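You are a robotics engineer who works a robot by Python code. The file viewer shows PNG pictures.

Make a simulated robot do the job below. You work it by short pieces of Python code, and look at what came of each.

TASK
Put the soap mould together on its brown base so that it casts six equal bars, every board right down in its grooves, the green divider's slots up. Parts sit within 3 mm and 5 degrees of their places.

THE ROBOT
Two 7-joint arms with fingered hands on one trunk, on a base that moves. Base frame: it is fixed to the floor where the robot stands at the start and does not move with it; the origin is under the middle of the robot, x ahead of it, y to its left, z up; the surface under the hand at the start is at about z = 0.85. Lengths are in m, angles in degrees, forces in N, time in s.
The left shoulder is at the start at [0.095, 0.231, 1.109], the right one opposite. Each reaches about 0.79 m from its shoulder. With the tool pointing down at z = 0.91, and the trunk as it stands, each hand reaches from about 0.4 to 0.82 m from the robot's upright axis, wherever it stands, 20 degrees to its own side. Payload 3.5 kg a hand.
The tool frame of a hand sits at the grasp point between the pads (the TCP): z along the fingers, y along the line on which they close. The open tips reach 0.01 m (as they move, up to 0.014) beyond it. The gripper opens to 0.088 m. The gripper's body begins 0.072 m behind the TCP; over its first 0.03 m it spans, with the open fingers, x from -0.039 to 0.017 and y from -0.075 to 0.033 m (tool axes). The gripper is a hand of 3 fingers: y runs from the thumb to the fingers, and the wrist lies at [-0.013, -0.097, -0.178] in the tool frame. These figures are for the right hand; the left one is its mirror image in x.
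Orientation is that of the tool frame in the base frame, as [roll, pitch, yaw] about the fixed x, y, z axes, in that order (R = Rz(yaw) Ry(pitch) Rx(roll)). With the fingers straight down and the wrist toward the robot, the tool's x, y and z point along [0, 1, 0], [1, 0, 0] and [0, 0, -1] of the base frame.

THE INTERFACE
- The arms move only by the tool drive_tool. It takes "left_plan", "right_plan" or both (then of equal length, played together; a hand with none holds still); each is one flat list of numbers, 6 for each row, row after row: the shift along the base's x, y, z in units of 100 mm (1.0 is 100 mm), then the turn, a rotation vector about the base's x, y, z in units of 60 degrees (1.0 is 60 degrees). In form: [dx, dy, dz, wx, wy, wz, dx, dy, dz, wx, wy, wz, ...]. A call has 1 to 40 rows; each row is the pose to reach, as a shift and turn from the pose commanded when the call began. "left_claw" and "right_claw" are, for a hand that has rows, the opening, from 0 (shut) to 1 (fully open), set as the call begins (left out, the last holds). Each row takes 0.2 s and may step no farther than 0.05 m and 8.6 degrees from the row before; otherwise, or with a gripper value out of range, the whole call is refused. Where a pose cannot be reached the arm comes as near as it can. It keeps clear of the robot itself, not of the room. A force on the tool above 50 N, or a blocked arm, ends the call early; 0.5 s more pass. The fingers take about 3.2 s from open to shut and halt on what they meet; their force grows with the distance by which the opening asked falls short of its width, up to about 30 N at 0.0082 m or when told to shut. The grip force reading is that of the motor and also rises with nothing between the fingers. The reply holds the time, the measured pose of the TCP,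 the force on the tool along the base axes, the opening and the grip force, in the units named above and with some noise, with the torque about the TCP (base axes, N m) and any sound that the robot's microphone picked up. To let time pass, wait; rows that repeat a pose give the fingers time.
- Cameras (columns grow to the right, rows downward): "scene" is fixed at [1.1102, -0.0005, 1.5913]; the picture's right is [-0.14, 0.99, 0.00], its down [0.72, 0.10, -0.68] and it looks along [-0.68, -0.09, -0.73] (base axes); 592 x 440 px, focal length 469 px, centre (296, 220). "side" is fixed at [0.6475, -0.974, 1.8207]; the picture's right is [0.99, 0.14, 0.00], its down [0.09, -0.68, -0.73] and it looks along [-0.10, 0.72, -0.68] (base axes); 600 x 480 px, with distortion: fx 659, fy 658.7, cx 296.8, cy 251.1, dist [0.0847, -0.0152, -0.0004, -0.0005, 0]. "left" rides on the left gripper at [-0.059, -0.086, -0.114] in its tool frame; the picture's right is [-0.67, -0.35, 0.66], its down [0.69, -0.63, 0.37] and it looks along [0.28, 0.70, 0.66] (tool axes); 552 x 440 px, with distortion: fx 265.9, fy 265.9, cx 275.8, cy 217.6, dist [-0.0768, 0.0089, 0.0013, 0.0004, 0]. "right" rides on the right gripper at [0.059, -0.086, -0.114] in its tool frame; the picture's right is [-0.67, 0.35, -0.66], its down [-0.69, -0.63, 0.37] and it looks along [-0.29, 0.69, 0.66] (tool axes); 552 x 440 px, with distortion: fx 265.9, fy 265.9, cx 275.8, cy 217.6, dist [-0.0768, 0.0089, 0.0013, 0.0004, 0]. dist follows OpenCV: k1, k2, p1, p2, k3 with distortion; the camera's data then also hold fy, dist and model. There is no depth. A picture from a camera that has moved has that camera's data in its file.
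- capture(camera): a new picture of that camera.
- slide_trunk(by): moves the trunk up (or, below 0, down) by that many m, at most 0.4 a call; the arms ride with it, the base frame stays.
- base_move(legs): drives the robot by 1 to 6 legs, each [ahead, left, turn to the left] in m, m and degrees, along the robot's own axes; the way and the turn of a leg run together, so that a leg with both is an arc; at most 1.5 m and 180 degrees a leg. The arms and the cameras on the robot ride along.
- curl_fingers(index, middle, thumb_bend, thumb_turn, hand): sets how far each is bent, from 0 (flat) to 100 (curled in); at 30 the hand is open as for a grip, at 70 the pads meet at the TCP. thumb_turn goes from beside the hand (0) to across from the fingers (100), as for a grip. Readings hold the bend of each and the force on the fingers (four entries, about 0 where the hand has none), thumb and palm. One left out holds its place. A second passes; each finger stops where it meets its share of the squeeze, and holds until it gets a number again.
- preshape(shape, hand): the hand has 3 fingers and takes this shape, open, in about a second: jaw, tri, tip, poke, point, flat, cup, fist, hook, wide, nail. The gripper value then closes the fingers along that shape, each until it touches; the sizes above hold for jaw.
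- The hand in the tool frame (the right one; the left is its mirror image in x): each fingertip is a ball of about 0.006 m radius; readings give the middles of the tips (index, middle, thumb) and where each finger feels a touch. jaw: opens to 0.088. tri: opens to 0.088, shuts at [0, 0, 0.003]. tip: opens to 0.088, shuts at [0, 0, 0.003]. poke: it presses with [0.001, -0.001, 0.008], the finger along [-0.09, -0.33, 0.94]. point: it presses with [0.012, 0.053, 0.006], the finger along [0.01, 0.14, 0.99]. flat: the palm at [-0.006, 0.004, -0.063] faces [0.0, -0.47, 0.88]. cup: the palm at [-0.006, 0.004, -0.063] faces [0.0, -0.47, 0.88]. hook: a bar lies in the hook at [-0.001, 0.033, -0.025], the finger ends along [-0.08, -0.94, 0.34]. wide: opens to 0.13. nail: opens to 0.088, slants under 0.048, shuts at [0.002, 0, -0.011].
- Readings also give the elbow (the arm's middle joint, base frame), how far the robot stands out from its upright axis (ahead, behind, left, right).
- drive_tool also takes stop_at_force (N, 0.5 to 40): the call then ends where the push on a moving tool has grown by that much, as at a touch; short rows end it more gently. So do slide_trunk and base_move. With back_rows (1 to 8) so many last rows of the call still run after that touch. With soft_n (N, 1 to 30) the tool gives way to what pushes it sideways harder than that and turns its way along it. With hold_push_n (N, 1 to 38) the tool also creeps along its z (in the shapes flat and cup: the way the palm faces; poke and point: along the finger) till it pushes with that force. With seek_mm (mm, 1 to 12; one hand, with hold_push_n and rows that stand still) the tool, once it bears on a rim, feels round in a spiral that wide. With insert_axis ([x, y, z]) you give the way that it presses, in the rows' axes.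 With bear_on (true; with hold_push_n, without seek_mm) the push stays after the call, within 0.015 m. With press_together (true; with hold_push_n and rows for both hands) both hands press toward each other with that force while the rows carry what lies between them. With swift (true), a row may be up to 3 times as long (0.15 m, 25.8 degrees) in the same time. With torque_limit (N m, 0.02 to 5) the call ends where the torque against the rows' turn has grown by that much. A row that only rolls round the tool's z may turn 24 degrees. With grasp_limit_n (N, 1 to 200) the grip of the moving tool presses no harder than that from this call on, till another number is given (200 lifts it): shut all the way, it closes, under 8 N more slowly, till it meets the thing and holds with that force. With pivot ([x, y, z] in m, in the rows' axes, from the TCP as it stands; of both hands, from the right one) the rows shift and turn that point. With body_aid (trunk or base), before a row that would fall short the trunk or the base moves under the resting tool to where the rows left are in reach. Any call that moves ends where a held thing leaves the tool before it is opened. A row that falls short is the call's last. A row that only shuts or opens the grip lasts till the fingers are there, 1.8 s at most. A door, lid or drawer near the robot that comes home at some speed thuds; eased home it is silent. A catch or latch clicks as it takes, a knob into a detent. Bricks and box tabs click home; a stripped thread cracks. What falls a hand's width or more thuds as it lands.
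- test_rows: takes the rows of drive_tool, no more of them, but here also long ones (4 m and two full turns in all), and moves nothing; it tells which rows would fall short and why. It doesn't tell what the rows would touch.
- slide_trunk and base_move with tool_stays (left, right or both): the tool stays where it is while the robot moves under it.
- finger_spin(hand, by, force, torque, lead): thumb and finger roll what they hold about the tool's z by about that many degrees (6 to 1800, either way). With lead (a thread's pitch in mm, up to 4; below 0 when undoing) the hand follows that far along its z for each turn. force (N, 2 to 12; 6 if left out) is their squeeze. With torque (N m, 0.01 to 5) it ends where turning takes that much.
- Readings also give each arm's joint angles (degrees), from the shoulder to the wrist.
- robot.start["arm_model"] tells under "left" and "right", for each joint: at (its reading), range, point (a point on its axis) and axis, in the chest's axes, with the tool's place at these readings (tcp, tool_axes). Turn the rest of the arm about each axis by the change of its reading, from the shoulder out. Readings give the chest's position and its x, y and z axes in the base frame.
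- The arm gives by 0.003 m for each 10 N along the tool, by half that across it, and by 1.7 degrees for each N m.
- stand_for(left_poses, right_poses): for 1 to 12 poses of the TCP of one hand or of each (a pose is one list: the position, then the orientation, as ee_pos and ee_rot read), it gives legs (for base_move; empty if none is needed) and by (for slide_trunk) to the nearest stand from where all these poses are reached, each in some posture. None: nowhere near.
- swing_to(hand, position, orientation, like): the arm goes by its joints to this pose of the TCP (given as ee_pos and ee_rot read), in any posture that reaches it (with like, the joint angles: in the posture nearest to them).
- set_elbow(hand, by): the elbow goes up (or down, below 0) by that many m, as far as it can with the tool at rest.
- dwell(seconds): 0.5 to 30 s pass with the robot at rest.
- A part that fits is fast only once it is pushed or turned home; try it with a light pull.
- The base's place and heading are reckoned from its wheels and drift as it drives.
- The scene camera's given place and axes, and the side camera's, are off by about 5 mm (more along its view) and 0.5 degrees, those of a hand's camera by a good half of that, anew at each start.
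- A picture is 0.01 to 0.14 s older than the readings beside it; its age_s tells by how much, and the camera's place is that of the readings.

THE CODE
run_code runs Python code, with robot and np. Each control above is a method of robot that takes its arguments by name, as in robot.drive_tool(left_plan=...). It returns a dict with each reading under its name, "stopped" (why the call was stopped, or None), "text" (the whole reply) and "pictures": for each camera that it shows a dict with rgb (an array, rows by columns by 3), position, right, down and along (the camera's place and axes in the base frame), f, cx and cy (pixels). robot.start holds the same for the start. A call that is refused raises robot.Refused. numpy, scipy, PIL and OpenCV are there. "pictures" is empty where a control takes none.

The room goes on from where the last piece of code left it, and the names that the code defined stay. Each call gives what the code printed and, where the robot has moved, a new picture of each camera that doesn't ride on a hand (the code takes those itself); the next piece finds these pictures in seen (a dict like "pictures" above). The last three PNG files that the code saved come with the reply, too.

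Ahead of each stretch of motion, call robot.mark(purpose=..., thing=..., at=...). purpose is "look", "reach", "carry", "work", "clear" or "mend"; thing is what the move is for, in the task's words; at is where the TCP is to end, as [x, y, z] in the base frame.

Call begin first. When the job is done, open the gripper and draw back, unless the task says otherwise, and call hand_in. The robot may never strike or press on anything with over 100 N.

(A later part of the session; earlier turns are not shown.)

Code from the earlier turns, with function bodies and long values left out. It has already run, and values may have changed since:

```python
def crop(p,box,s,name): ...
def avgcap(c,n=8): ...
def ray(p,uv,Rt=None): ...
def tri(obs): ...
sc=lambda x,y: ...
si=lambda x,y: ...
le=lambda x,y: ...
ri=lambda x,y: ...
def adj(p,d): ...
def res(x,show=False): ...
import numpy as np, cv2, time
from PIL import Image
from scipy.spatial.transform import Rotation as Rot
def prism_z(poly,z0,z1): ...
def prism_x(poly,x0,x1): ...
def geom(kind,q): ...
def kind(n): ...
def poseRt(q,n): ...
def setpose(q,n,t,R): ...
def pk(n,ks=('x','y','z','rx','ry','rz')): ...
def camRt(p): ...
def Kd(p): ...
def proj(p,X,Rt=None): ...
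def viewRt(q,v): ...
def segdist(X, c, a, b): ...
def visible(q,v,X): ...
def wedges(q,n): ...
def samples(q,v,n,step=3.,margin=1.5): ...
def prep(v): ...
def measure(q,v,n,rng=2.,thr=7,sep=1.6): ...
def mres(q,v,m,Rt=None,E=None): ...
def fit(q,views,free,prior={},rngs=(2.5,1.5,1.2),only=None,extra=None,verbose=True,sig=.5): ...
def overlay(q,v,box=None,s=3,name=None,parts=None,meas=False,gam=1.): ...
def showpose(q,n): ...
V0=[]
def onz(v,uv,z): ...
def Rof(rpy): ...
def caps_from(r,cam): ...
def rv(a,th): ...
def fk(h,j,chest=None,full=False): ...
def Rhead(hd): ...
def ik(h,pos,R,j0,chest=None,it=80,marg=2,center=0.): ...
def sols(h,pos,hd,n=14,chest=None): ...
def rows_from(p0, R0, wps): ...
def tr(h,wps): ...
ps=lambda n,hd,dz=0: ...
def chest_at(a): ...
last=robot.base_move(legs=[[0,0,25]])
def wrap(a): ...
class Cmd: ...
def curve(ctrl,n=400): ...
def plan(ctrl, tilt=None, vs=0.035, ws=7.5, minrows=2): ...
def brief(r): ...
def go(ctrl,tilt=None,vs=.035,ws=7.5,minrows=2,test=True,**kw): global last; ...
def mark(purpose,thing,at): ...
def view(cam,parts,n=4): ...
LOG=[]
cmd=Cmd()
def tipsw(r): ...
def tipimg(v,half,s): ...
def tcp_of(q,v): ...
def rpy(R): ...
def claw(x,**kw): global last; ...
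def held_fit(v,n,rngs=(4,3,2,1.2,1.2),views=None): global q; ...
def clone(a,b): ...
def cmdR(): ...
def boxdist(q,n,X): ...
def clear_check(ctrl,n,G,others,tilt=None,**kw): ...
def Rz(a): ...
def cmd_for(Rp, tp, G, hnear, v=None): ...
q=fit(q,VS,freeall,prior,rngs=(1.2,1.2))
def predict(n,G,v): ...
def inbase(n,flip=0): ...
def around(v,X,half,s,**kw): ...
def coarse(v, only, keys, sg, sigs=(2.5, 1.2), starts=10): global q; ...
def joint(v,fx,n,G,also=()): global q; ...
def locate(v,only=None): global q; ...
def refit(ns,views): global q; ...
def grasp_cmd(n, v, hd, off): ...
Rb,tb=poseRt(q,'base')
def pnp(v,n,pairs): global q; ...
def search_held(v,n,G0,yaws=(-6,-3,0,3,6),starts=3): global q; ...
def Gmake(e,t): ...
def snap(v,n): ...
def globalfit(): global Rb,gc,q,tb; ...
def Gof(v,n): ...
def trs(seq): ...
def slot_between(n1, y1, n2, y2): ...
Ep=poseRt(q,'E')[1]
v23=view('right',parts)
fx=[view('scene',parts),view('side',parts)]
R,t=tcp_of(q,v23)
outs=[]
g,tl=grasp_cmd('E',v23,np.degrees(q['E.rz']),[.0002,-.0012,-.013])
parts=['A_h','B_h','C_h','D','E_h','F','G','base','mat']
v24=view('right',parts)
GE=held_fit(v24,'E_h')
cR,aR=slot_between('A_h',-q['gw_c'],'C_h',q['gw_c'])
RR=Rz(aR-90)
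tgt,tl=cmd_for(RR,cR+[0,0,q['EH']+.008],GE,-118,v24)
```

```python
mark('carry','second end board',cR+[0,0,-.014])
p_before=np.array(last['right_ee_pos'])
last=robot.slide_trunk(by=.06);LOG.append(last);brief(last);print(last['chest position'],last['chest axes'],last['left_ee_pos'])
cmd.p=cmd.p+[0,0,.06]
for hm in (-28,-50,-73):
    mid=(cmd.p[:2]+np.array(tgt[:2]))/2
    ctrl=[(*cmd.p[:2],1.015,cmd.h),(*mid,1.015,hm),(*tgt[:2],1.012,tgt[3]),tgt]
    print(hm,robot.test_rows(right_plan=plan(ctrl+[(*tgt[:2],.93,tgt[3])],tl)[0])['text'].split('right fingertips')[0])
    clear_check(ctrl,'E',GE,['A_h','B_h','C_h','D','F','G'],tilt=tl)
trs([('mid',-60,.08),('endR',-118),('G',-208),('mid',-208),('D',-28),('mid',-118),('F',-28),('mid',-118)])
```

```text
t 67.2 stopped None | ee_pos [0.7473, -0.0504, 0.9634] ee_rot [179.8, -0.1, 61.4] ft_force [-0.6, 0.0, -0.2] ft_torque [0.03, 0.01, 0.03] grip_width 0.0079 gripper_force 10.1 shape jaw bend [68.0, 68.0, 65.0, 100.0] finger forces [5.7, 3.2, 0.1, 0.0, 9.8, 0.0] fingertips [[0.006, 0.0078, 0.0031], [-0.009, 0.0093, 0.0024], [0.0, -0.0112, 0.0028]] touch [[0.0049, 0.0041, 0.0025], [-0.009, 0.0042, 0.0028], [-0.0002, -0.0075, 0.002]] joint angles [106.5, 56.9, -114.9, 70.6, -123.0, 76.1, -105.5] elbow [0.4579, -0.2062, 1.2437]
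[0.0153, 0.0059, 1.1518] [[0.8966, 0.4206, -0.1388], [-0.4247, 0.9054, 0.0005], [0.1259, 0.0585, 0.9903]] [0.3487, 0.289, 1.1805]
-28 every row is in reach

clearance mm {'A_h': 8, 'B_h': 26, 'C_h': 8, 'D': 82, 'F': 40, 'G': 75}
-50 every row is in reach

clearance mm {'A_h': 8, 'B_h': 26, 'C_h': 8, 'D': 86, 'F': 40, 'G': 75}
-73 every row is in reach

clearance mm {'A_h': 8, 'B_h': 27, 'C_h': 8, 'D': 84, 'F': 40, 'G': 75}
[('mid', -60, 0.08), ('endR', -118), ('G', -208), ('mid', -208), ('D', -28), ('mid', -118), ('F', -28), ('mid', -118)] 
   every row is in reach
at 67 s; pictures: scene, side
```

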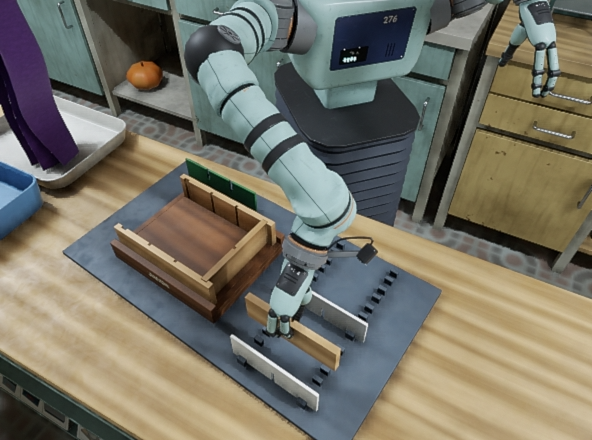

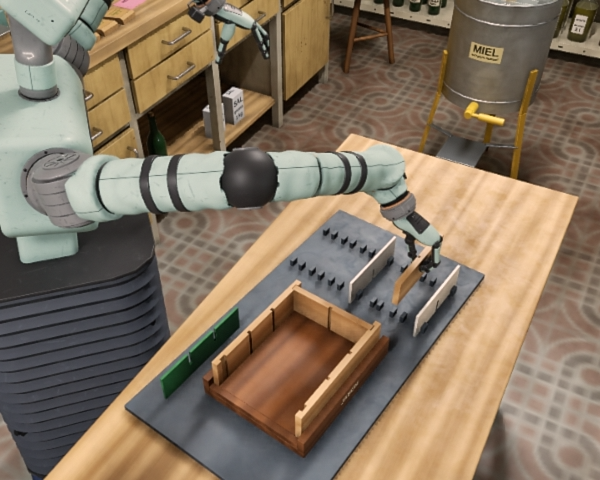

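```python
v25=view('right',parts)
predict('E_h',GE,v25);GE2=search_held(v25,'E_h',GE,yaws=(0,),starts=3)
print(GE2[1],Rot.from_matrix(Rhead(0)@GE2[0]).as_euler('xyz',degrees=True))
tgt,tl=cmd_for(RR,cR+[0,0,q['EH']+.009],GE2,-118,v24)
ctrl=[(*cmd.p[:2],1.02,cmd.h),(*mid,1.02,-50),(*tgt[:2],1.015,tgt[3]),tgt]
if go(ctrl,tilt=tl):
    v26=view('right',parts);fx=[view('scene',parts),view('side',parts)]
    GE=search_held(v26,'E_h',GE2,yaws=(-2,0,2),starts=2)
    GE=joint(v26,fx,'E_h',GE,also=['A_h','C_h'])
    cR,aR=slot_between('A_h',-q['gw_c'],'C_h',q['gw_c'])
    overlay(q,v26,(0,0,470,440),2.6,'a.png',gam=.7);
```

```text
score 0.753810399507931
[ 0.     -0.0022 -0.0139] [-0.2705  1.5446  0.6476]
rows 17 cmd [ 0.4945 -0.3501  0.9971] -118.73 [-1.8343  0.2305  0.0037]
t 71.7 stopped None | ee_pos [0.4936, -0.3496, 0.9987] ee_rot [178.1, -0.1, -28.5] ft_force [-0.1, 0.2, -0.6] ft_torque [-0.01, -0.01, 0.02] grip_width 0.0085 gripper_force 10.4 shape jaw bend [69.0, 68.0, 65.0, 100.0] finger forces [6.5, 2.8, 0.0, 0.1, 10.3, 0.0] fingertips [[0.006, 0.0078, 0.0031], [-0.009, 0.0079, 0.0032], [0.0008, -0.0111, 0.0019]] touch [[0.0063, 0.0035, 0.0028], [-0.0096, 0.0041, 0.0028], [0.0001, -0.0083, 0.0012]] joint angles [127.4, 108.9, -132.0, 112.8, -146.0, 142.5, -72.1] elbow [0.3155, -0.4309, 1.2544]
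  !! ["right joints allow a turn about the tool's z of: [220.0, -130.0]"]
score 0.778246657935884
hand cam only:
  E_h in base: top [  -1.2 -102.3  121.4] bottom [  -0.7 -103.    65.8] ends [  82.9 -104.8   66.5] [ -84.3 -101.2   65. ] rpy [  0.51  -0.75 -91.26]
vright62 xyz 0.0005 0.0007 -0.0006 rpy -0.15 0.02 -0.09  sd [0.2  0.16 0.12 0.04 0.05 0.03]
fixed cams only: [0.18, 0.18, 0.16]
  E_h in base: top [  -0.7 -101.9  121.5] bottom [  -0.3 -102.7   65.9] ends [  83.3 -104.2   66.5] [ -83.9 -101.2   65.3] rpy [  0.42  -0.78 -91.04]
joint:
  E_h in base: top [  -1.  -101.8  121.3] bottom [  -0.5 -102.8   65.8] ends [  83.1 -104.5   66.5] [ -84.1 -101.1   65. ] rpy [  0.5   -0.97 -91.18]
vright62 xyz -0.0002 0.0011 -0.0009 rpy -0.04 0.16 -0.11  sd [0.21 0.19 0.11 0.05 0.05 0.04]
E_h xyz 0.4950 -0.3479 1.0118 rpy 0.50 -0.97 -119.37  sd [0.12 0.11 0.09 0.07 0.09 0.06]
  A_h in base: top [85.8  0.5 55.8] bottom [ 85.7   0.6 -11.5] ends [ 85.6 118.9 -11.4] [  85.8 -117.7  -11.6] rpy [0.06 0.09 0.05]
  C_h in base: top [-85.9  -0.1  55.7] bottom [-86.4  -0.1 -11.6] ends [ -85.9 -118.3  -11.7] [-86.8 118.2 -11.6] rpy [  -0.03   -0.42 -179.78]
  res [('right', 'A_h', 144, 0.07), ('right', 'C_h', 90, 0.09), ('right', 'E_h', 261, 0.17), ('right', 'base', 163, 0.2), ('scene', 'A_h', 87, 0.04), ('scene', 'C_h', 101, 0.08), ('scene', 'E_h', 66, 0.07), ('scene', 'base', 240, 0.12), ('side', 'A_h', 97, 0.07), ('side', 'C_h', 36, 0.13), ('side', 'E_h', 90, 0.08), ('side', 'base', 231, 0.25)]
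  tcp [ 0.4936 -0.3505  0.9978] [  -1.8969   -0.1075 -118.4909]  part in tool [  0.0075  -2.5297 -14.1197] [ 0.3665  0.9262 -0.8779]
gap 169.7 ends in base [array([  85.1, -100.4,   55.7]), array([ -84.6, -101. ,   55.7])]
at 72 s; pictures: scene, side, a.png
```

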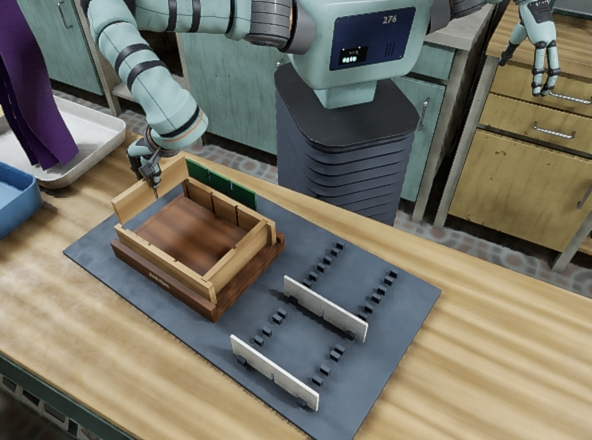

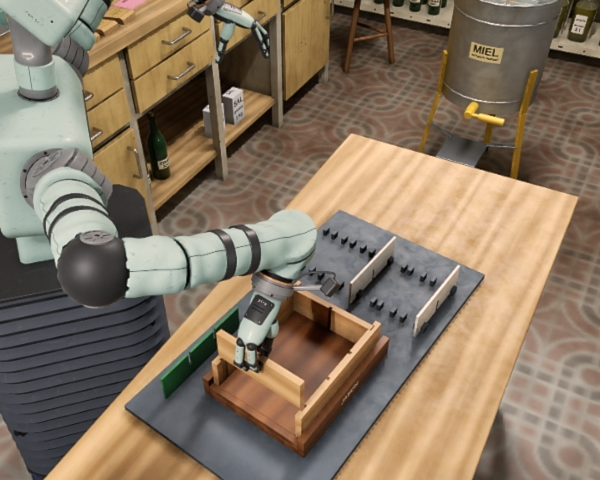

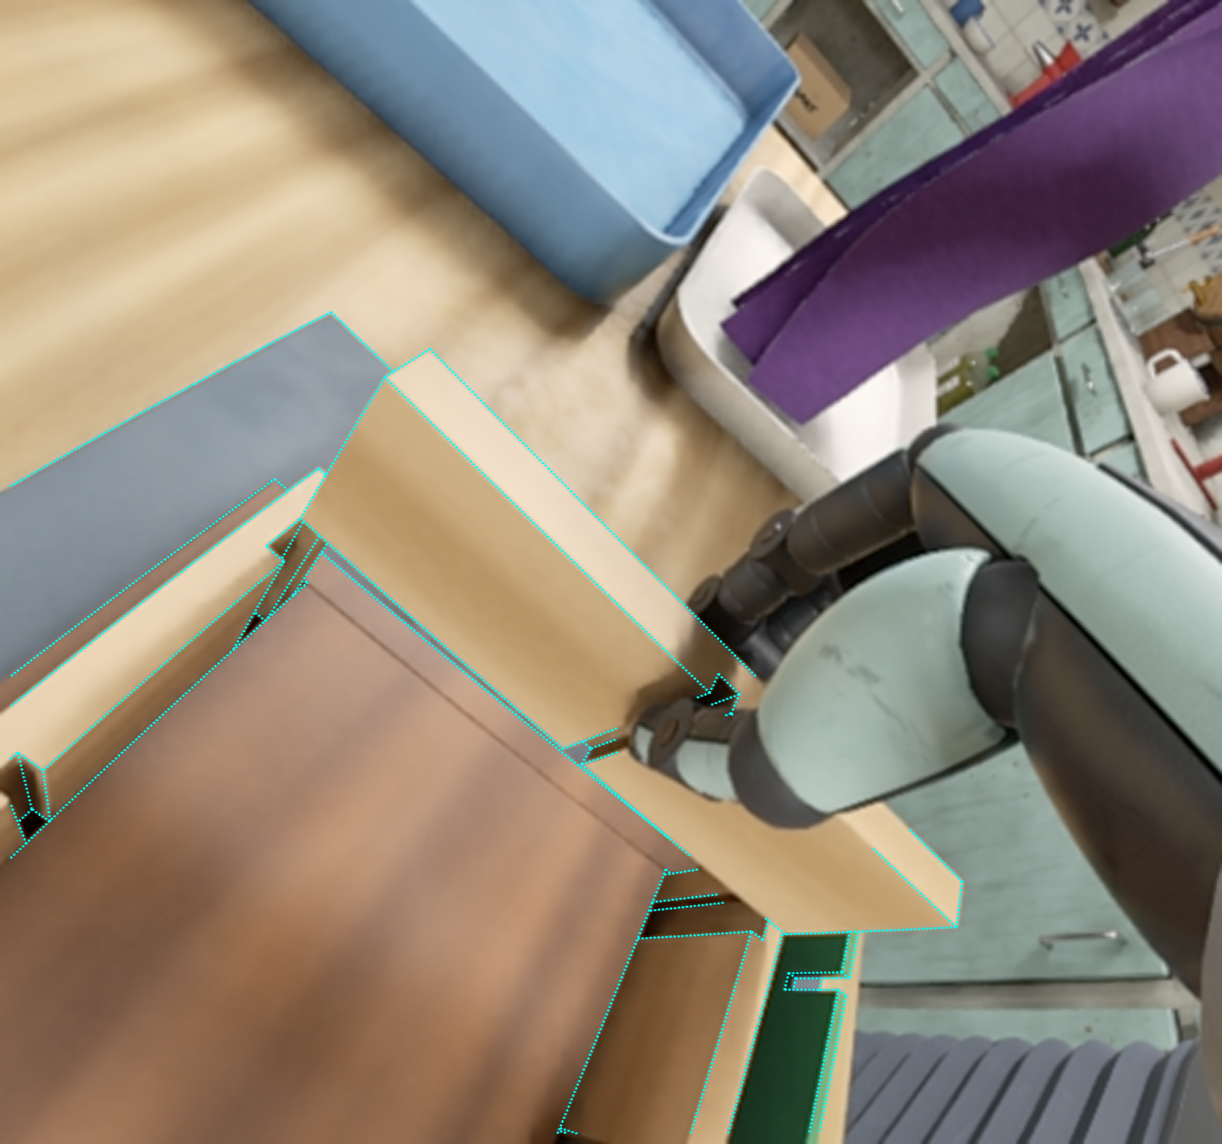

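```python
RR=Rz(aR-90)
t1,tl=cmd_for(RR,cR+[0,0,q['EH']+.002],GE,-118,v26)
go([t1],tilt=tl,vs=.006)
v27=view('right',parts);fx=[view('scene',parts),view('side',parts)]
GE=joint(v27,fx,'E_h',GE)
```

```text
rows 3 cmd [ 0.4962 -0.3495  0.989 ] -117.35 [-0.8599 -0.2617 -0.002 ]
t 72.6 stopped None | ee_pos [0.4949, -0.3495, 0.9892] ee_rot [178.9, 0.1, -27.5] ft_force [0.5, 0.0, -0.4] ft_torque [0.03, 0.01, 0.02] grip_width 0.0085 gripper_force 10.5 shape jaw bend [69.0, 68.0, 65.0, 100.0] finger forces [6.4, 2.8, 0.0, 0.1, 10.4, 0.0] fingertips [[0.006, 0.0078, 0.0031], [-0.009, 0.0079, 0.0032], [0.0008, -0.0111, 0.0019]] touch [[0.0054, 0.0042, 0.0028], [-0.0093, 0.0041, 0.0035], [0.0013, -0.0083, 0.0026]] joint angles [126.1, 108.8, -131.9, 112.7, -143.3, 138.1, -69.9] elbow [0.3153, -0.4303, 1.2536]
  !! ["right joints allow a turn about the tool's z of: [220.0, -130.0]"]
hand cam only:
  E_h in base: top [   1.1 -100.8  113.5] bottom [   1.2 -100.9   57.9] ends [  84.8 -101.3   58.1] [ -82.5 -100.5   57.7] rpy [  0.14  -0.07 -90.27]
vright65 xyz -0.0012 0.0001 -0.0004 rpy -0.14 0.13 -0.04  sd [0.18 0.15 0.1  0.04 0.05 0.03]
fixed cams only: [0.18, 0.17, 0.17]
  E_h in base: top [   1.  -100.7  113.9] bottom [   1.1 -100.6   58.3] ends [  84.8 -100.8   58.5] [ -82.5 -100.5   58.1] rpy [  0.15   0.08 -90.1 ]
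joint:
  E_h in base: top [   1.  -100.7  113.7] bottom [   1.2 -100.8   58.1] ends [  84.9 -101.1   58.5] [ -82.4 -100.5   57.7] rpy [  0.26  -0.14 -90.18]
vright65 xyz -0.0012 0.0001 -0.0005 rpy -0.12 0.14 -0.03  sd [0.16 0.13 0.09 0.04 0.05 0.03]
E_h xyz 0.4973 -0.3478 1.0042 rpy 0.26 -0.14 -118.38  sd [0.08 0.08 0.08 0.07 0.09 0.05]
  res [('right', 'E_h', 275, 0.17), ('right', 'base', 127, 0.45), ('scene', 'E_h', 69, 0.04), ('scene', 'base', 242, 0.11), ('side', 'E_h', 91, 0.08), ('side', 'base', 228, 0.25)]
  tcp [ 0.496  -0.3503  0.99  ] [  -0.9475    0.1827 -117.537 ]  part in tool [ -0.0566  -2.6013 -14.2165] [ 0.4281  0.806  -0.8432]
at 73 s; pictures: scene, side
```

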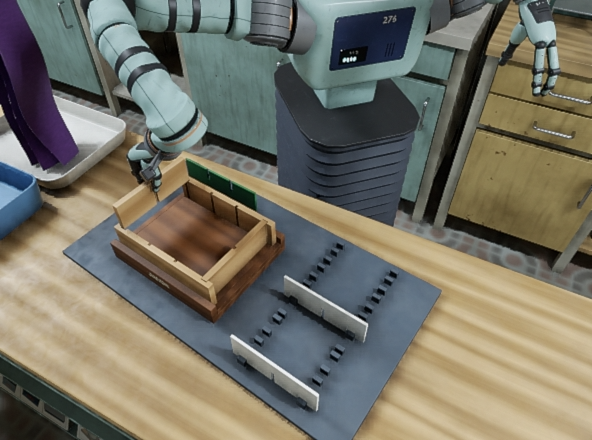

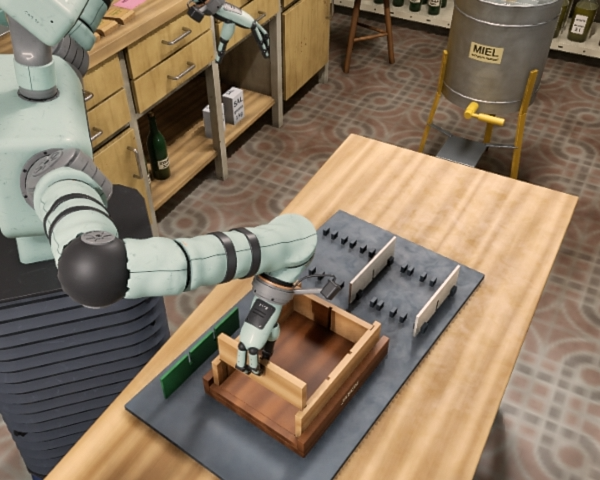

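```python
t0,tl=cmd_for(RR,cR+[0,0,q['EH']+.001],GE,-118,v27)
t1,tl=cmd_for(RR,cR+[0,0,q['EH']-.009],GE,-118,v27)
go([t0,t0,t1],vs=.004,stop_at_force=4)
v28=view('right',parts);fx=[view('scene',parts),view('side',parts)]
GE=joint(v28,fx,'E_h',GE)
```

```text
rows 5 cmd [ 0.4955 -0.3491  0.9776] -116.96 [-0.8599 -0.2617 -0.002 ]
t 73.8 stopped None | ee_pos [0.4956, -0.3484, 0.9785] ee_rot [179.4, 0.5, -27.0] ft_force [-0.5, -0.1, -0.4] ft_torque [0.05, 0.0, 0.02] grip_width 0.0085 gripper_force 10.2 shape jaw bend [69.0, 68.0, 65.0, 100.0] finger forces [6.5, 2.8, 0.0, 0.0, 10.3, 0.0] fingertips [[0.006, 0.0078, 0.0031], [-0.009, 0.0079, 0.0032], [0.0008, -0.0111, 0.0019]] touch [[0.0057, 0.0038, 0.0032], [-0.0093, 0.004, 0.003], [0.0002, -0.0073, 0.0016]] joint angles [124.2, 108.2, -132.2, 112.9, -140.3, 133.6, -66.6] elbow [0.3183, -0.4262, 1.2528]
  !! ["right joints allow a turn about the tool's z of: [220.0, -130.0]"]
hand cam only:
  E_h in base: top [   0.3 -100.5  101.8] bottom [  -0.  -100.4   46.2] ends [  83.6 -100.5   45.6] [ -83.7 -100.3   46.7] rpy [ -0.37   0.12 -90.07]
vright68 xyz -0.0016 -0.0002 0.0003 rpy 0.01 0.06 -0.02  sd [0.16 0.11 0.08 0.03 0.04 0.03]
fixed cams only: [0.2, 0.18, 0.19]
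  E_h in base: top [   0.2 -100.3  102.4] bottom [  0.  -99.9  46.8] ends [ 83.7 -99.5  46.5] [ -83.6 -100.2   47.1] rpy [ -0.21   0.41 -89.76]
joint:
  E_h in base: top [   0.1 -100.2  102.1] bottom [   0.  -100.2   46.5] ends [  83.7 -100.    46.3] [ -83.6 -100.4   46.7] rpy [ -0.12  -0.03 -89.85]
vright68 xyz -0.0016 -0.0002 0.0003 rpy 0.01 0.07 -0.01  sd [0.14 0.1  0.07 0.03 0.04 0.03]
E_h xyz 0.4968 -0.3469 0.9925 rpy -0.12 -0.03 -118.05  sd [0.08 0.08 0.08 0.07 0.1  0.06]
  res [('right', 'E_h', 251, 0.15), ('right', 'base', 119, 0.56), ('scene', 'E_h', 65, 0.07), ('scene', 'base', 238, 0.13), ('side', 'E_h', 88, 0.15), ('side', 'base', 230, 0.24)]
  tcp [ 0.4954 -0.3494  0.9784] [  -0.6006    0.5513 -117.0671]  part in tool [ -0.049   -2.689  -14.1251] [ 0.425   0.5842 -0.9822]
at 74 s; pictures: scene, side
```

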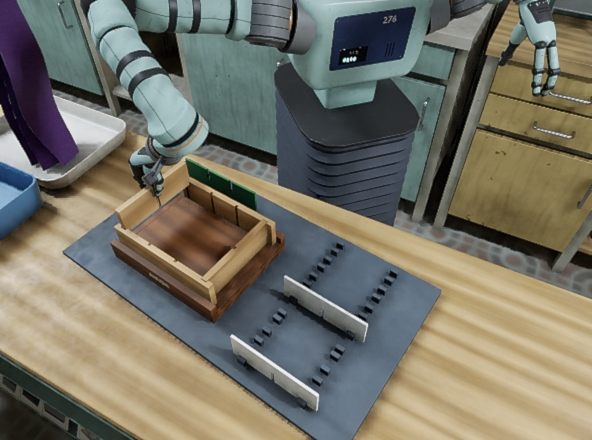

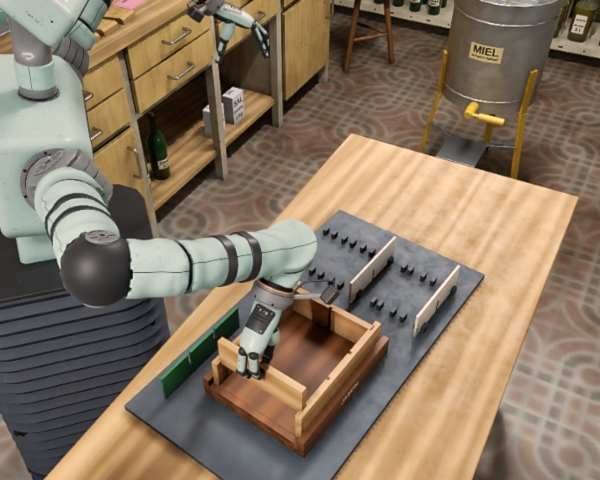

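```python
t1,tl=cmd_for(RR,np.r_[cR[:2],tb[2]+q['EH']-.002],GE,-118,v28)
go([t1],vs=.005,stop_at_force=7)
v29=view('right',parts);fx=[view('scene',parts),view('side',parts)]
GE=joint(v29,fx,'E_h',GE,also=['A_h','C_h'])
trs([('endR',-118,.05),('G',-208),('mid',-208)])
trs([('endR',-118,.05),('G',-28),('mid',-28)])
```

```text
rows 12 cmd [ 0.4953 -0.3496  0.9291] -116.91 [-0.8599 -0.2617 -0.002 ]
t 76.5 stopped None | ee_pos [0.4951, -0.3488, 0.9318] ee_rot [179.4, 0.4, -27.0] ft_force [0.0, -1.6, 3.5] ft_torque [-0.01, 0.02, -0.01] grip_width 0.0085 gripper_force 9.8 shape jaw bend [69.0, 69.0, 65.0, 100.0] finger forces [6.7, 3.3, 0.1, 0.0, 10.0, 0.1] fingertips [[0.006, 0.0078, 0.0031], [-0.009, 0.0079, 0.0032], [0.0008, -0.0111, 0.0019]] touch [[0.0059, 0.004, 0.0025], [-0.0092, 0.0039, 0.0023], [0.0008, -0.0072, 0.0025]] joint angles [106.7, 104.6, -123.2, 112.3, -132.4, 119.6, -55.3] elbow [0.3322, -0.4185, 1.2465]
  !! ["right joints allow a turn about the tool's z of: [210.0, -130.0]"]
hand cam only:
  E_h in base: top [   0.2 -101.2   54.3] bottom [   0.2 -101.6   -1.3] ends [  83.9 -101.4   -1.2] [ -83.4 -101.7   -1.3] rpy [  0.01  -0.37 -89.91]
vright71 xyz -0.0019 0.0013 -0.0001 rpy 0.01 0.22 0.01  sd [0.1  0.06 0.04 0.02 0.03 0.03]
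fixed cams only: [1.17, 0.64, 0.19]
  E_h in base: top [   0.3 -101.    56.1] bottom [   0.1 -101.     0.5] ends [  83.7 -100.7    0.2] [ -83.6 -101.3    0.8] rpy [ -0.22  -0.06 -89.8 ]
joint:
  E_h in base: top [   0.9 -100.8   55.7] bottom [   0.9 -100.7    0.1] ends [  84.6 -100.7    0.1] [ -82.7 -100.8    0.1] rpy [  0.01   0.07 -89.94]
vright71 xyz -0.0010 0.0008 0.0005 rpy -0.06 0.07 0.02  sd [0.18 0.15 0.1  0.04 0.04 0.03]
E_h xyz 0.4971 -0.3479 0.9461 rpy 0.01 0.07 -118.14  sd [0.17 0.12 0.12 0.1  0.18 0.09]
  A_h in base: top [85.7 -0.2 55.7] bottom [ 85.7  -0.2 -11.6] ends [ 85.7 118.  -11.6] [  85.7 -118.5  -11.6] rpy [-0.   -0.03  0.01]
  C_h in base: top [-85.8  -0.6  55.8] bottom [-86.   -0.7 -11.5] ends [ -85.5 -119.   -11.4] [-86.5 117.6 -11.7] rpy [   0.09   -0.18 -179.76]
  res [('right', 'A_h', 179, 0.08), ('right', 'C_h', 88, 0.1), ('right', 'E_h', 164, 0.12), ('right', 'base', 51, 0.66), ('scene', 'A_h', 87, 0.05), ('scene', 'C_h', 75, 0.07), ('scene', 'E_h', 41, 0.14), ('scene', 'base', 216, 0.13), ('side', 'A_h', 94, 0.06), ('side', 'C_h', 38, 0.1), ('side', 'E_h', 60, 0.04), ('side', 'base', 228, 0.3)]
  tcp [ 0.4954 -0.3502  0.932 ] [  -0.5508    0.4814 -117.1164]  part in tool [  0.3168  -2.7015 -14.1993] [ 0.4834  0.6256 -1.0222]
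[('endR', -118, 0.05), ('G', -208), ('mid', -208)] 
   every row is in reach

[('endR', -118, 0.05), ('G', -28), ('mid', -28)] 
   right hand would fall short: row 2, 3, 4, 5 (row 2: joint 2, 4 at its end (1 is at the shoulder); short by 0.071 m and 41.0 degrees; another posture of the arm reaches the last pose; with body_aid the robot looks for a place from which the rows are in reach)
at 76 s; pictures: scene, side
```

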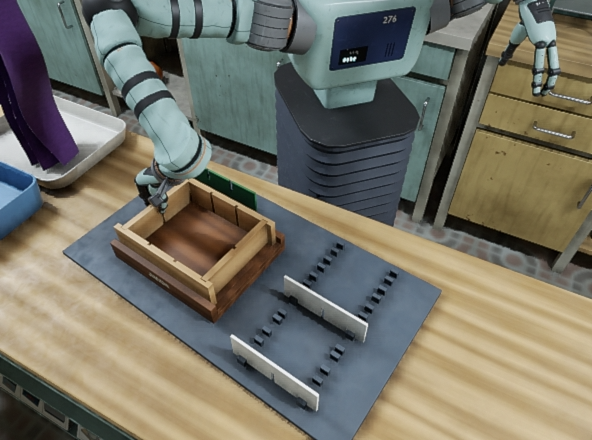

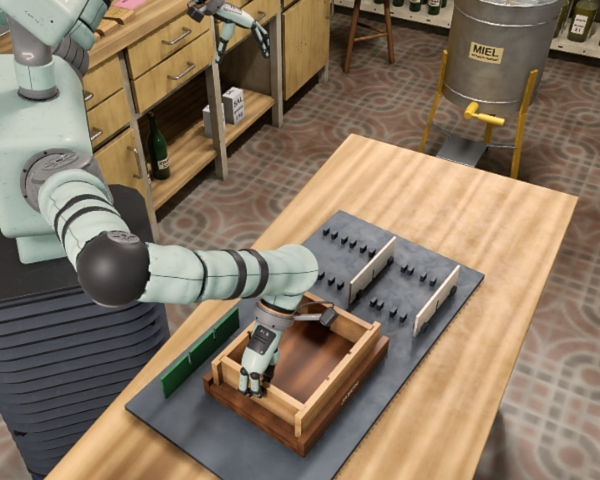

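```python
mark('clear','second end board',cmd.p+[0,0,.05])
claw(.28)
Gp=poseRt(q,'G')[1];hG=np.degrees(q['G.rz'])-180
mark('reach','green divider',Gp+[0,0,-.014])
if go([(*cmd.p[:2],.972,cmd.h),(*cmd.p[:2],.988,cmd.h),(*Gp[:2],.985,hG),(*Gp[:2],Gp[2]+.024,hG)],tilt=[0,0,0]):
    v30=view('right',parts);fx=[view('scene',parts),view('side',parts)]
    refit(['A_h','C_h','B_h','E_h'],fx)
    R,t=locate(v30);print('G in tool',R.T@(Gp-t)*1000)
    overlay(q,v30,None,2,'a.png');
```

```text
t 77.9 stopped None | ee_pos [0.4961, -0.3498, 0.9293] ee_rot [179.4, 0.5, -26.9] ft_force [-1.2, 0.1, 0.1] mean force [-0.18, -0.49, 1.1] ft_torque [0.03, -0.01, 0.03] grip_width 0.0254 gripper_force 0.1 shape jaw bend [59.0, 60.0, 59.0, 100.0] finger forces [0.1, 0.0, 0.1, 0.1, 0.0, 0.1] fingertips [[0.0045, 0.0174, 0.0028], [-0.0095, 0.0176, 0.003], [0.0, -0.0191, 0.0023]] joint angles [106.4, 104.5, -123.2, 112.2, -132.2, 119.1, -55.0] elbow [0.3356, -0.4168, 1.2454]
  !! ["right joints allow a turn about the tool's z of: [210.0, -130.0]"]
rows 16 cmd [ 0.3713 -0.257   0.9424] -207.51 [0. 0. 0.]
t 81.4 stopped None | ee_pos [0.3715, -0.2564, 0.9426] ee_rot [-179.8, -0.1, -117.3] ft_force [-0.6, -0.2, -0.4] ft_torque [-0.03, -0.02, 0.01] grip_width 0.0257 gripper_force 0.1 shape jaw bend [59.0, 59.0, 59.0, 100.0] finger forces [0.0, 0.1, 0.0, 0.1, 0.1, 0.0] fingertips [[0.0045, 0.0174, 0.0028], [-0.0095, 0.0176, 0.003], [0.0016, -0.0179, 0.0024]] joint angles [113.8, 121.9, -127.3, 125.7, -84.4, 98.2, 34.5] elbow [0.2567, -0.4616, 1.231]
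  !! ["right joints allow a turn about the tool's z of: [90.0, -90.0]"]
  A_h in base: top [85.7 -0.3 55.8] bottom [ 85.6  -0.3 -11.6] ends [ 85.5 118.  -11.7] [  85.8 -118.6  -11.5] rpy [-0.06  0.1   0.07]
  C_h in base: top [-85.7  -0.6  56.1] bottom [-85.9  -0.7 -11.3] ends [ -85.5 -119.   -11. ] [-86.4 117.6 -11.6] rpy [   0.14   -0.15 -179.78]
  B_h in base: top [ -0.4 100.7  56.1] bottom [ -0.5 100.6   0.5] ends [-84.1 100.3   0.6] [ 83.2 100.9   0.4] rpy [ 0.06  0.18 90.19]
  E_h in base: top [  -0.  -101.    56.1] bottom [  -0.  -100.9    0.5] ends [  83.6 -100.7    0.5] [ -83.7 -101.     0.5] rpy [ -0.01   0.18 -89.9 ]
vright74 xyz 0.0001 -0.0007 0.0003 rpy -0.01 0.03 -0.04  sd [0.07 0.12 0.08 0.03 0.02 0.03]
  tcp [ 0.3709 -0.2553  0.9438] [  0.179   -0.0925 152.7072] cmd-seen [ 0.4101 -1.7089 -1.3286]
G in tool [ 1.2897 -1.0689 25.3342]
at 81 s; pictures: scene, side, a.png
```

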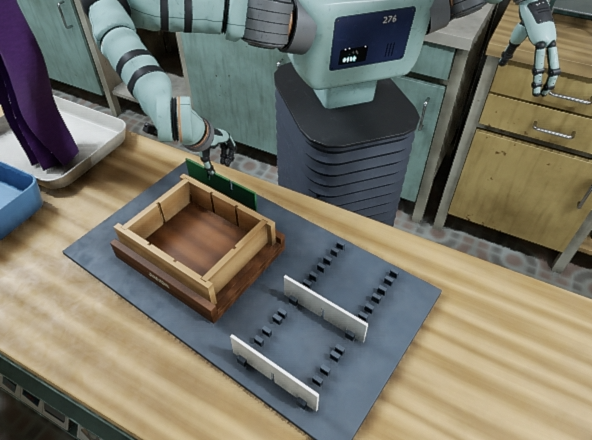

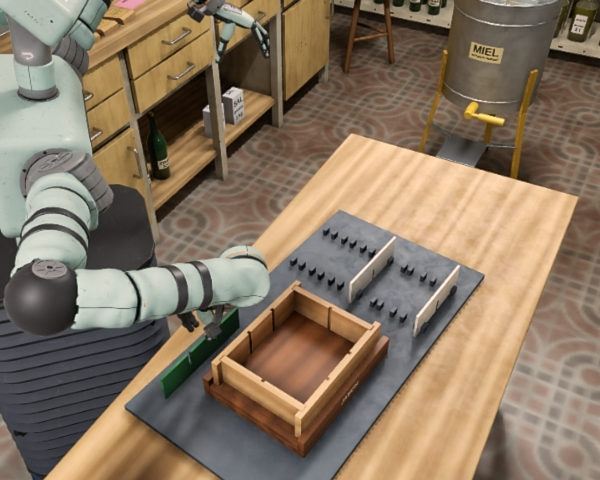

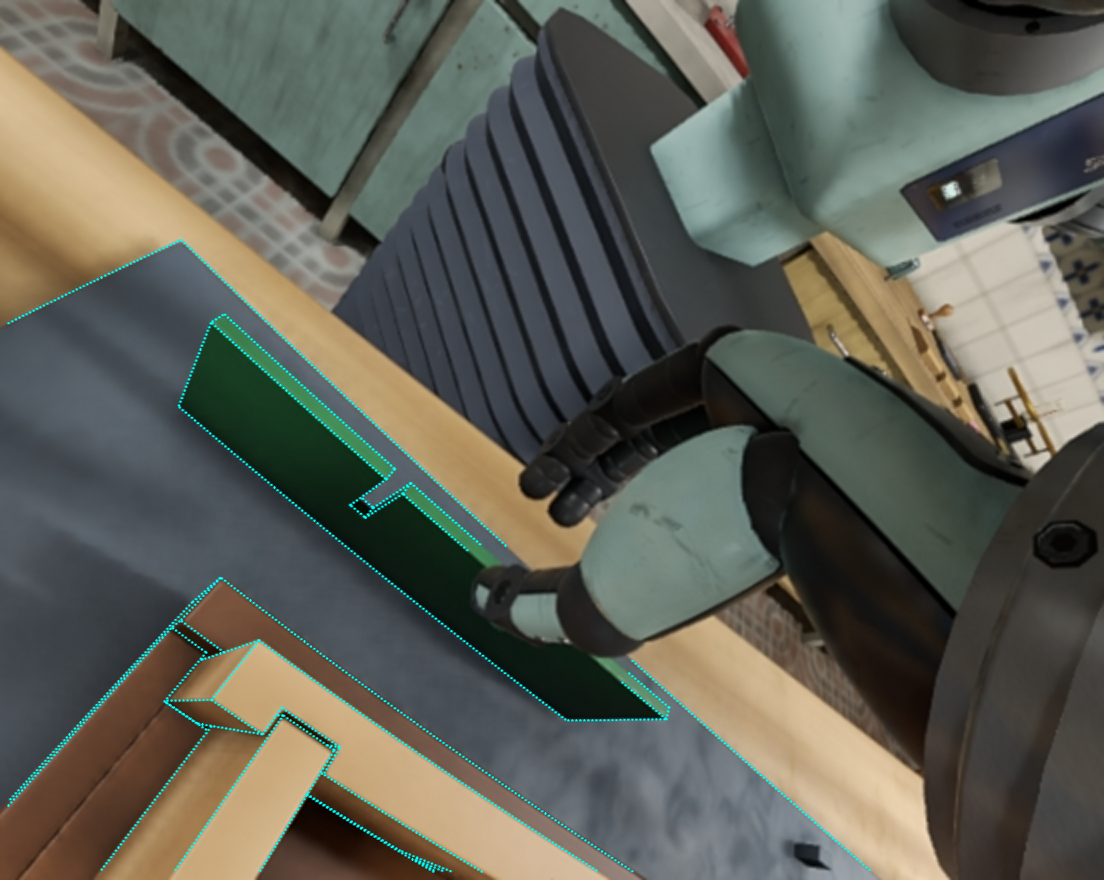

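```python
g,tl=grasp_cmd('G',v30,hG,[-.0005,-.0018,-.015])
go([(*g[:2],.930,g[3]),g],tilt=tl,vs=.010,right_claw=.21)
v31=view('right',parts)
R,t=locate(v31);print('G in tool',R.T@(Gp-t)*1000)
qq=fit(q,[v31,v30]+V0[:2],pk('G')+['GL','GH','tg','sw','gs'],{k:(q[k],.002) for k in ['GL','GH','tg','sw','gs']},rngs=(1.5,1.2),only=['G'],verbose=False);showpose(qq,'G');showpose(q,'G');print({k:round(qq[k]*1000,2) for k in ['GL','GH','tg','sw','gs']})
overlay(q,v31,(30,50,420,440),2.7,'a.png',gam=.7);
```

```text
rows 6 cmd [ 0.3699 -0.2583  0.9021] -207.72 [-0.1794 -0.0918 -0.0001]
t 82.8 stopped None | ee_pos [0.3704, -0.2587, 0.9037] ee_rot [180.0, 0.0, -117.7] ft_force [0.1, -0.6, -0.7] ft_torque [-0.01, 0.01, -0.01] grip_width 0.0187 gripper_force 0.1 shape jaw bend [62.0, 62.0, 62.0, 100.0] finger forces [0.1, 0.1, 0.1, 0.1, 0.0, 0.0] fingertips [[0.0049, 0.0153, 0.0028], [-0.0087, 0.0154, 0.0027], [0.0003, -0.0153, 0.0029]] joint angles [102.5, 116.9, -125.8, 124.2, -79.3, 85.8, 34.2] elbow [0.2778, -0.4511, 1.236]
  !! ["right joints allow a turn about the tool's z of: [100.0, -100.0]"]
vright77 xyz -0.0002 0.0004 0.0003 rpy 0.02 0.06 0.04  sd [0.04 0.07 0.05 0.03 0.02 0.02]
  tcp [ 0.3695 -0.2584  0.9037] [ -0.027   -0.0356 152.3375] cmd-seen [ 0.376   0.0812 -1.5662]
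G in tool [ -2.0653  -0.9304 -14.7641]
G xyz 0.3713 -0.2569 0.9184 rpy -0.02 0.06 -27.49  sd [0.11 0.12 0.17 0.05 0.16 0.03]
G xyz 0.3713 -0.2570 0.9184 rpy 0.00 0.00 -27.51  sd [0.11 0.12 0.17 0.05 0.16 0.03]
{'GL': np.float64(197.7), 'GH': np.float64(55.52), 'tg': np.float64(4.62), 'sw': np.float64(6.28), 'gs': np.float64(28.24)}
at 83 s; pictures: scene, side, a.png
```

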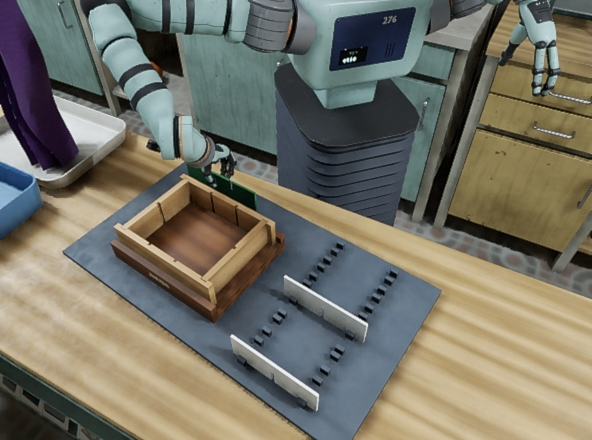

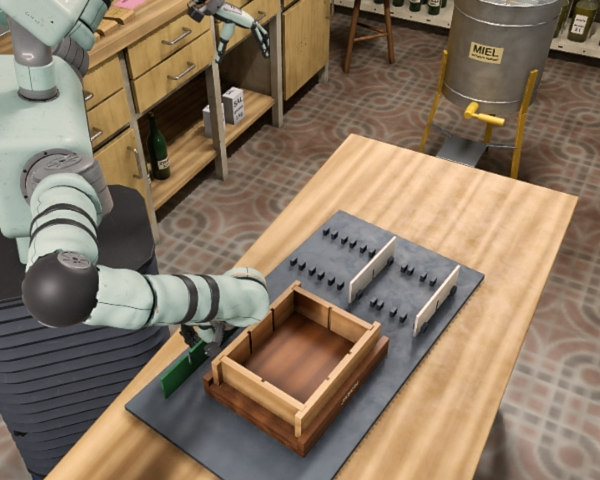

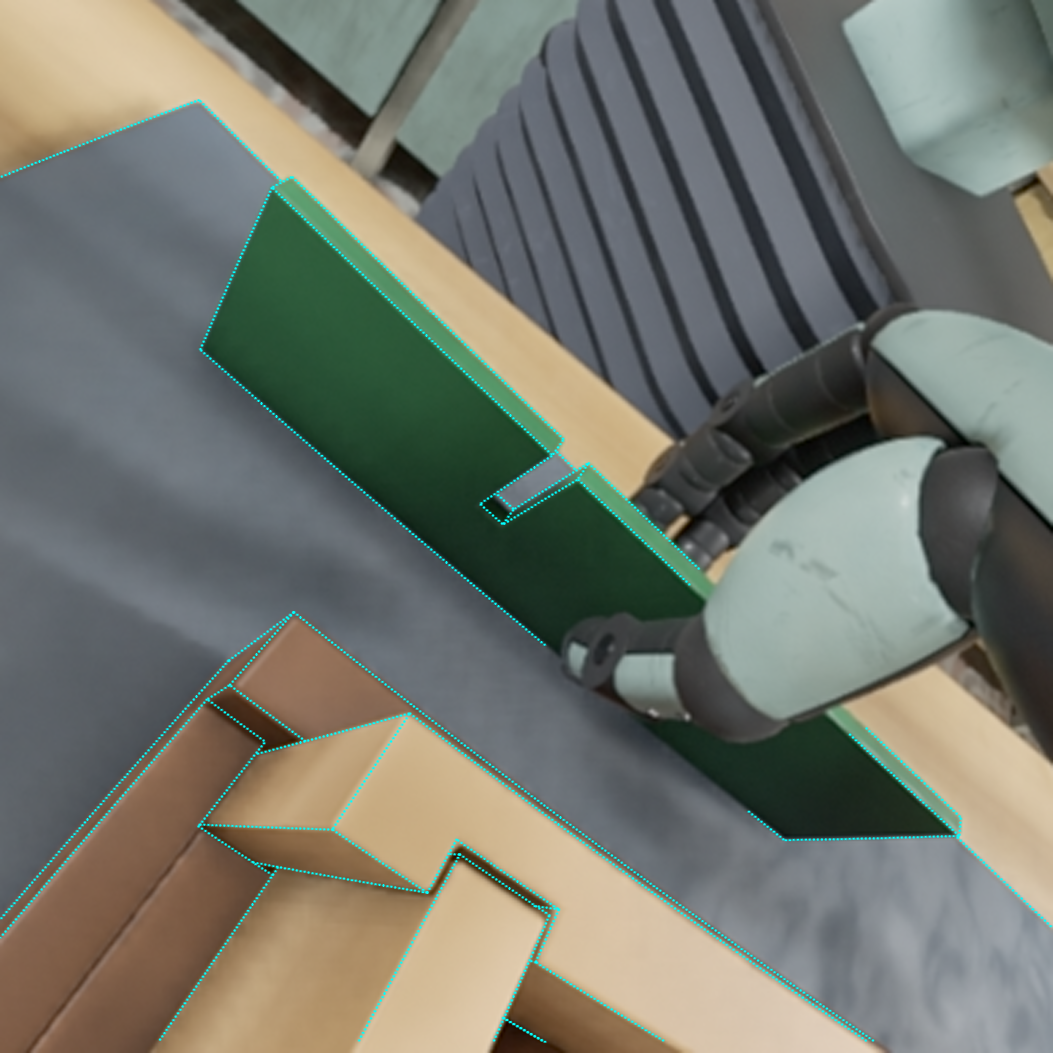

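```python
q=qq
claw(.015,grasp_limit_n=12)
clone('G','G_h');parts=['A_h','B_h','C_h','D','E_h','F','G_h','base','mat']
v32=view('right',parts)
locate(v32,[p for p in parts if p!='G_h'])
GG=search_held(v32,'G_h',Gof(v32,'G_h'),yaws=(-2,0,2),starts=2)
GG=held_fit(v32,'G_h',rngs=(2,1.2))
overlay(q,v32,(30,50,420,440),2.7,'a.png',gam=.7);
```

```text
t 84.3 stopped None | ee_pos [0.3705, -0.2587, 0.9039] ee_rot [180.0, 0.0, -117.7] ft_force [0.2, 0.1, 0.5] mean force [-0.11, -0.14, 0.45] ft_torque [0.03, 0.04, -0.01] grip_width 0.0002 gripper_force 11.7 shape jaw bend [70.0, 70.0, 70.0, 100.0] finger forces [7.3, 4.6, 0.0, 0.0, 11.9, 0.0] fingertips [[0.0052, 0.0073, 0.0033], [-0.0098, 0.0076, 0.0035], [0.0, -0.0067, 0.0028]] touch [[0.0053, 0.0027, 0.0023], [-0.0082, 0.0028, 0.0027], [0.0007, -0.0021, 0.0029]] joint angles [102.5, 117.0, -125.8, 124.3, -79.3, 85.8, 34.3] elbow [0.2778, -0.4511, 1.236]
  !! ["right joints allow a turn about the tool's z of: [100.0, -100.0]"]
vright78 xyz -0.0002 0.0002 0.0001 rpy -0.08 0.09 0.02  sd [0.04 0.1  0.08 0.04 0.03 0.03]
  tcp [ 0.3698 -0.2584  0.9041] [  0.0569   0.0568 152.2871] cmd-seen [ 0.1195  0.041  -1.9456]
score 0.8296625862586742
vright78 xyz -0.0002 0.0002 0.0001 rpy -0.08 0.09 0.01  sd [0.04 0.1  0.08 0.04 0.03 0.03]
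G_h xyz 0.3706 -0.2562 0.9188 rpy -0.00 -2.26 -29.57  sd [0.08 0.06 0.1  0.06 0.08 0.05]
  edge pts 317 of 333 med 0.076
  tcp [ 0.3698 -0.2584  0.9041] [  0.0642   0.0609 152.2876]  part in tool [ -2.2794   0.2355 -14.765 ] [ -0.0662  -2.1969 178.1409]
at 84 s; pictures: scene, side, a.png
```

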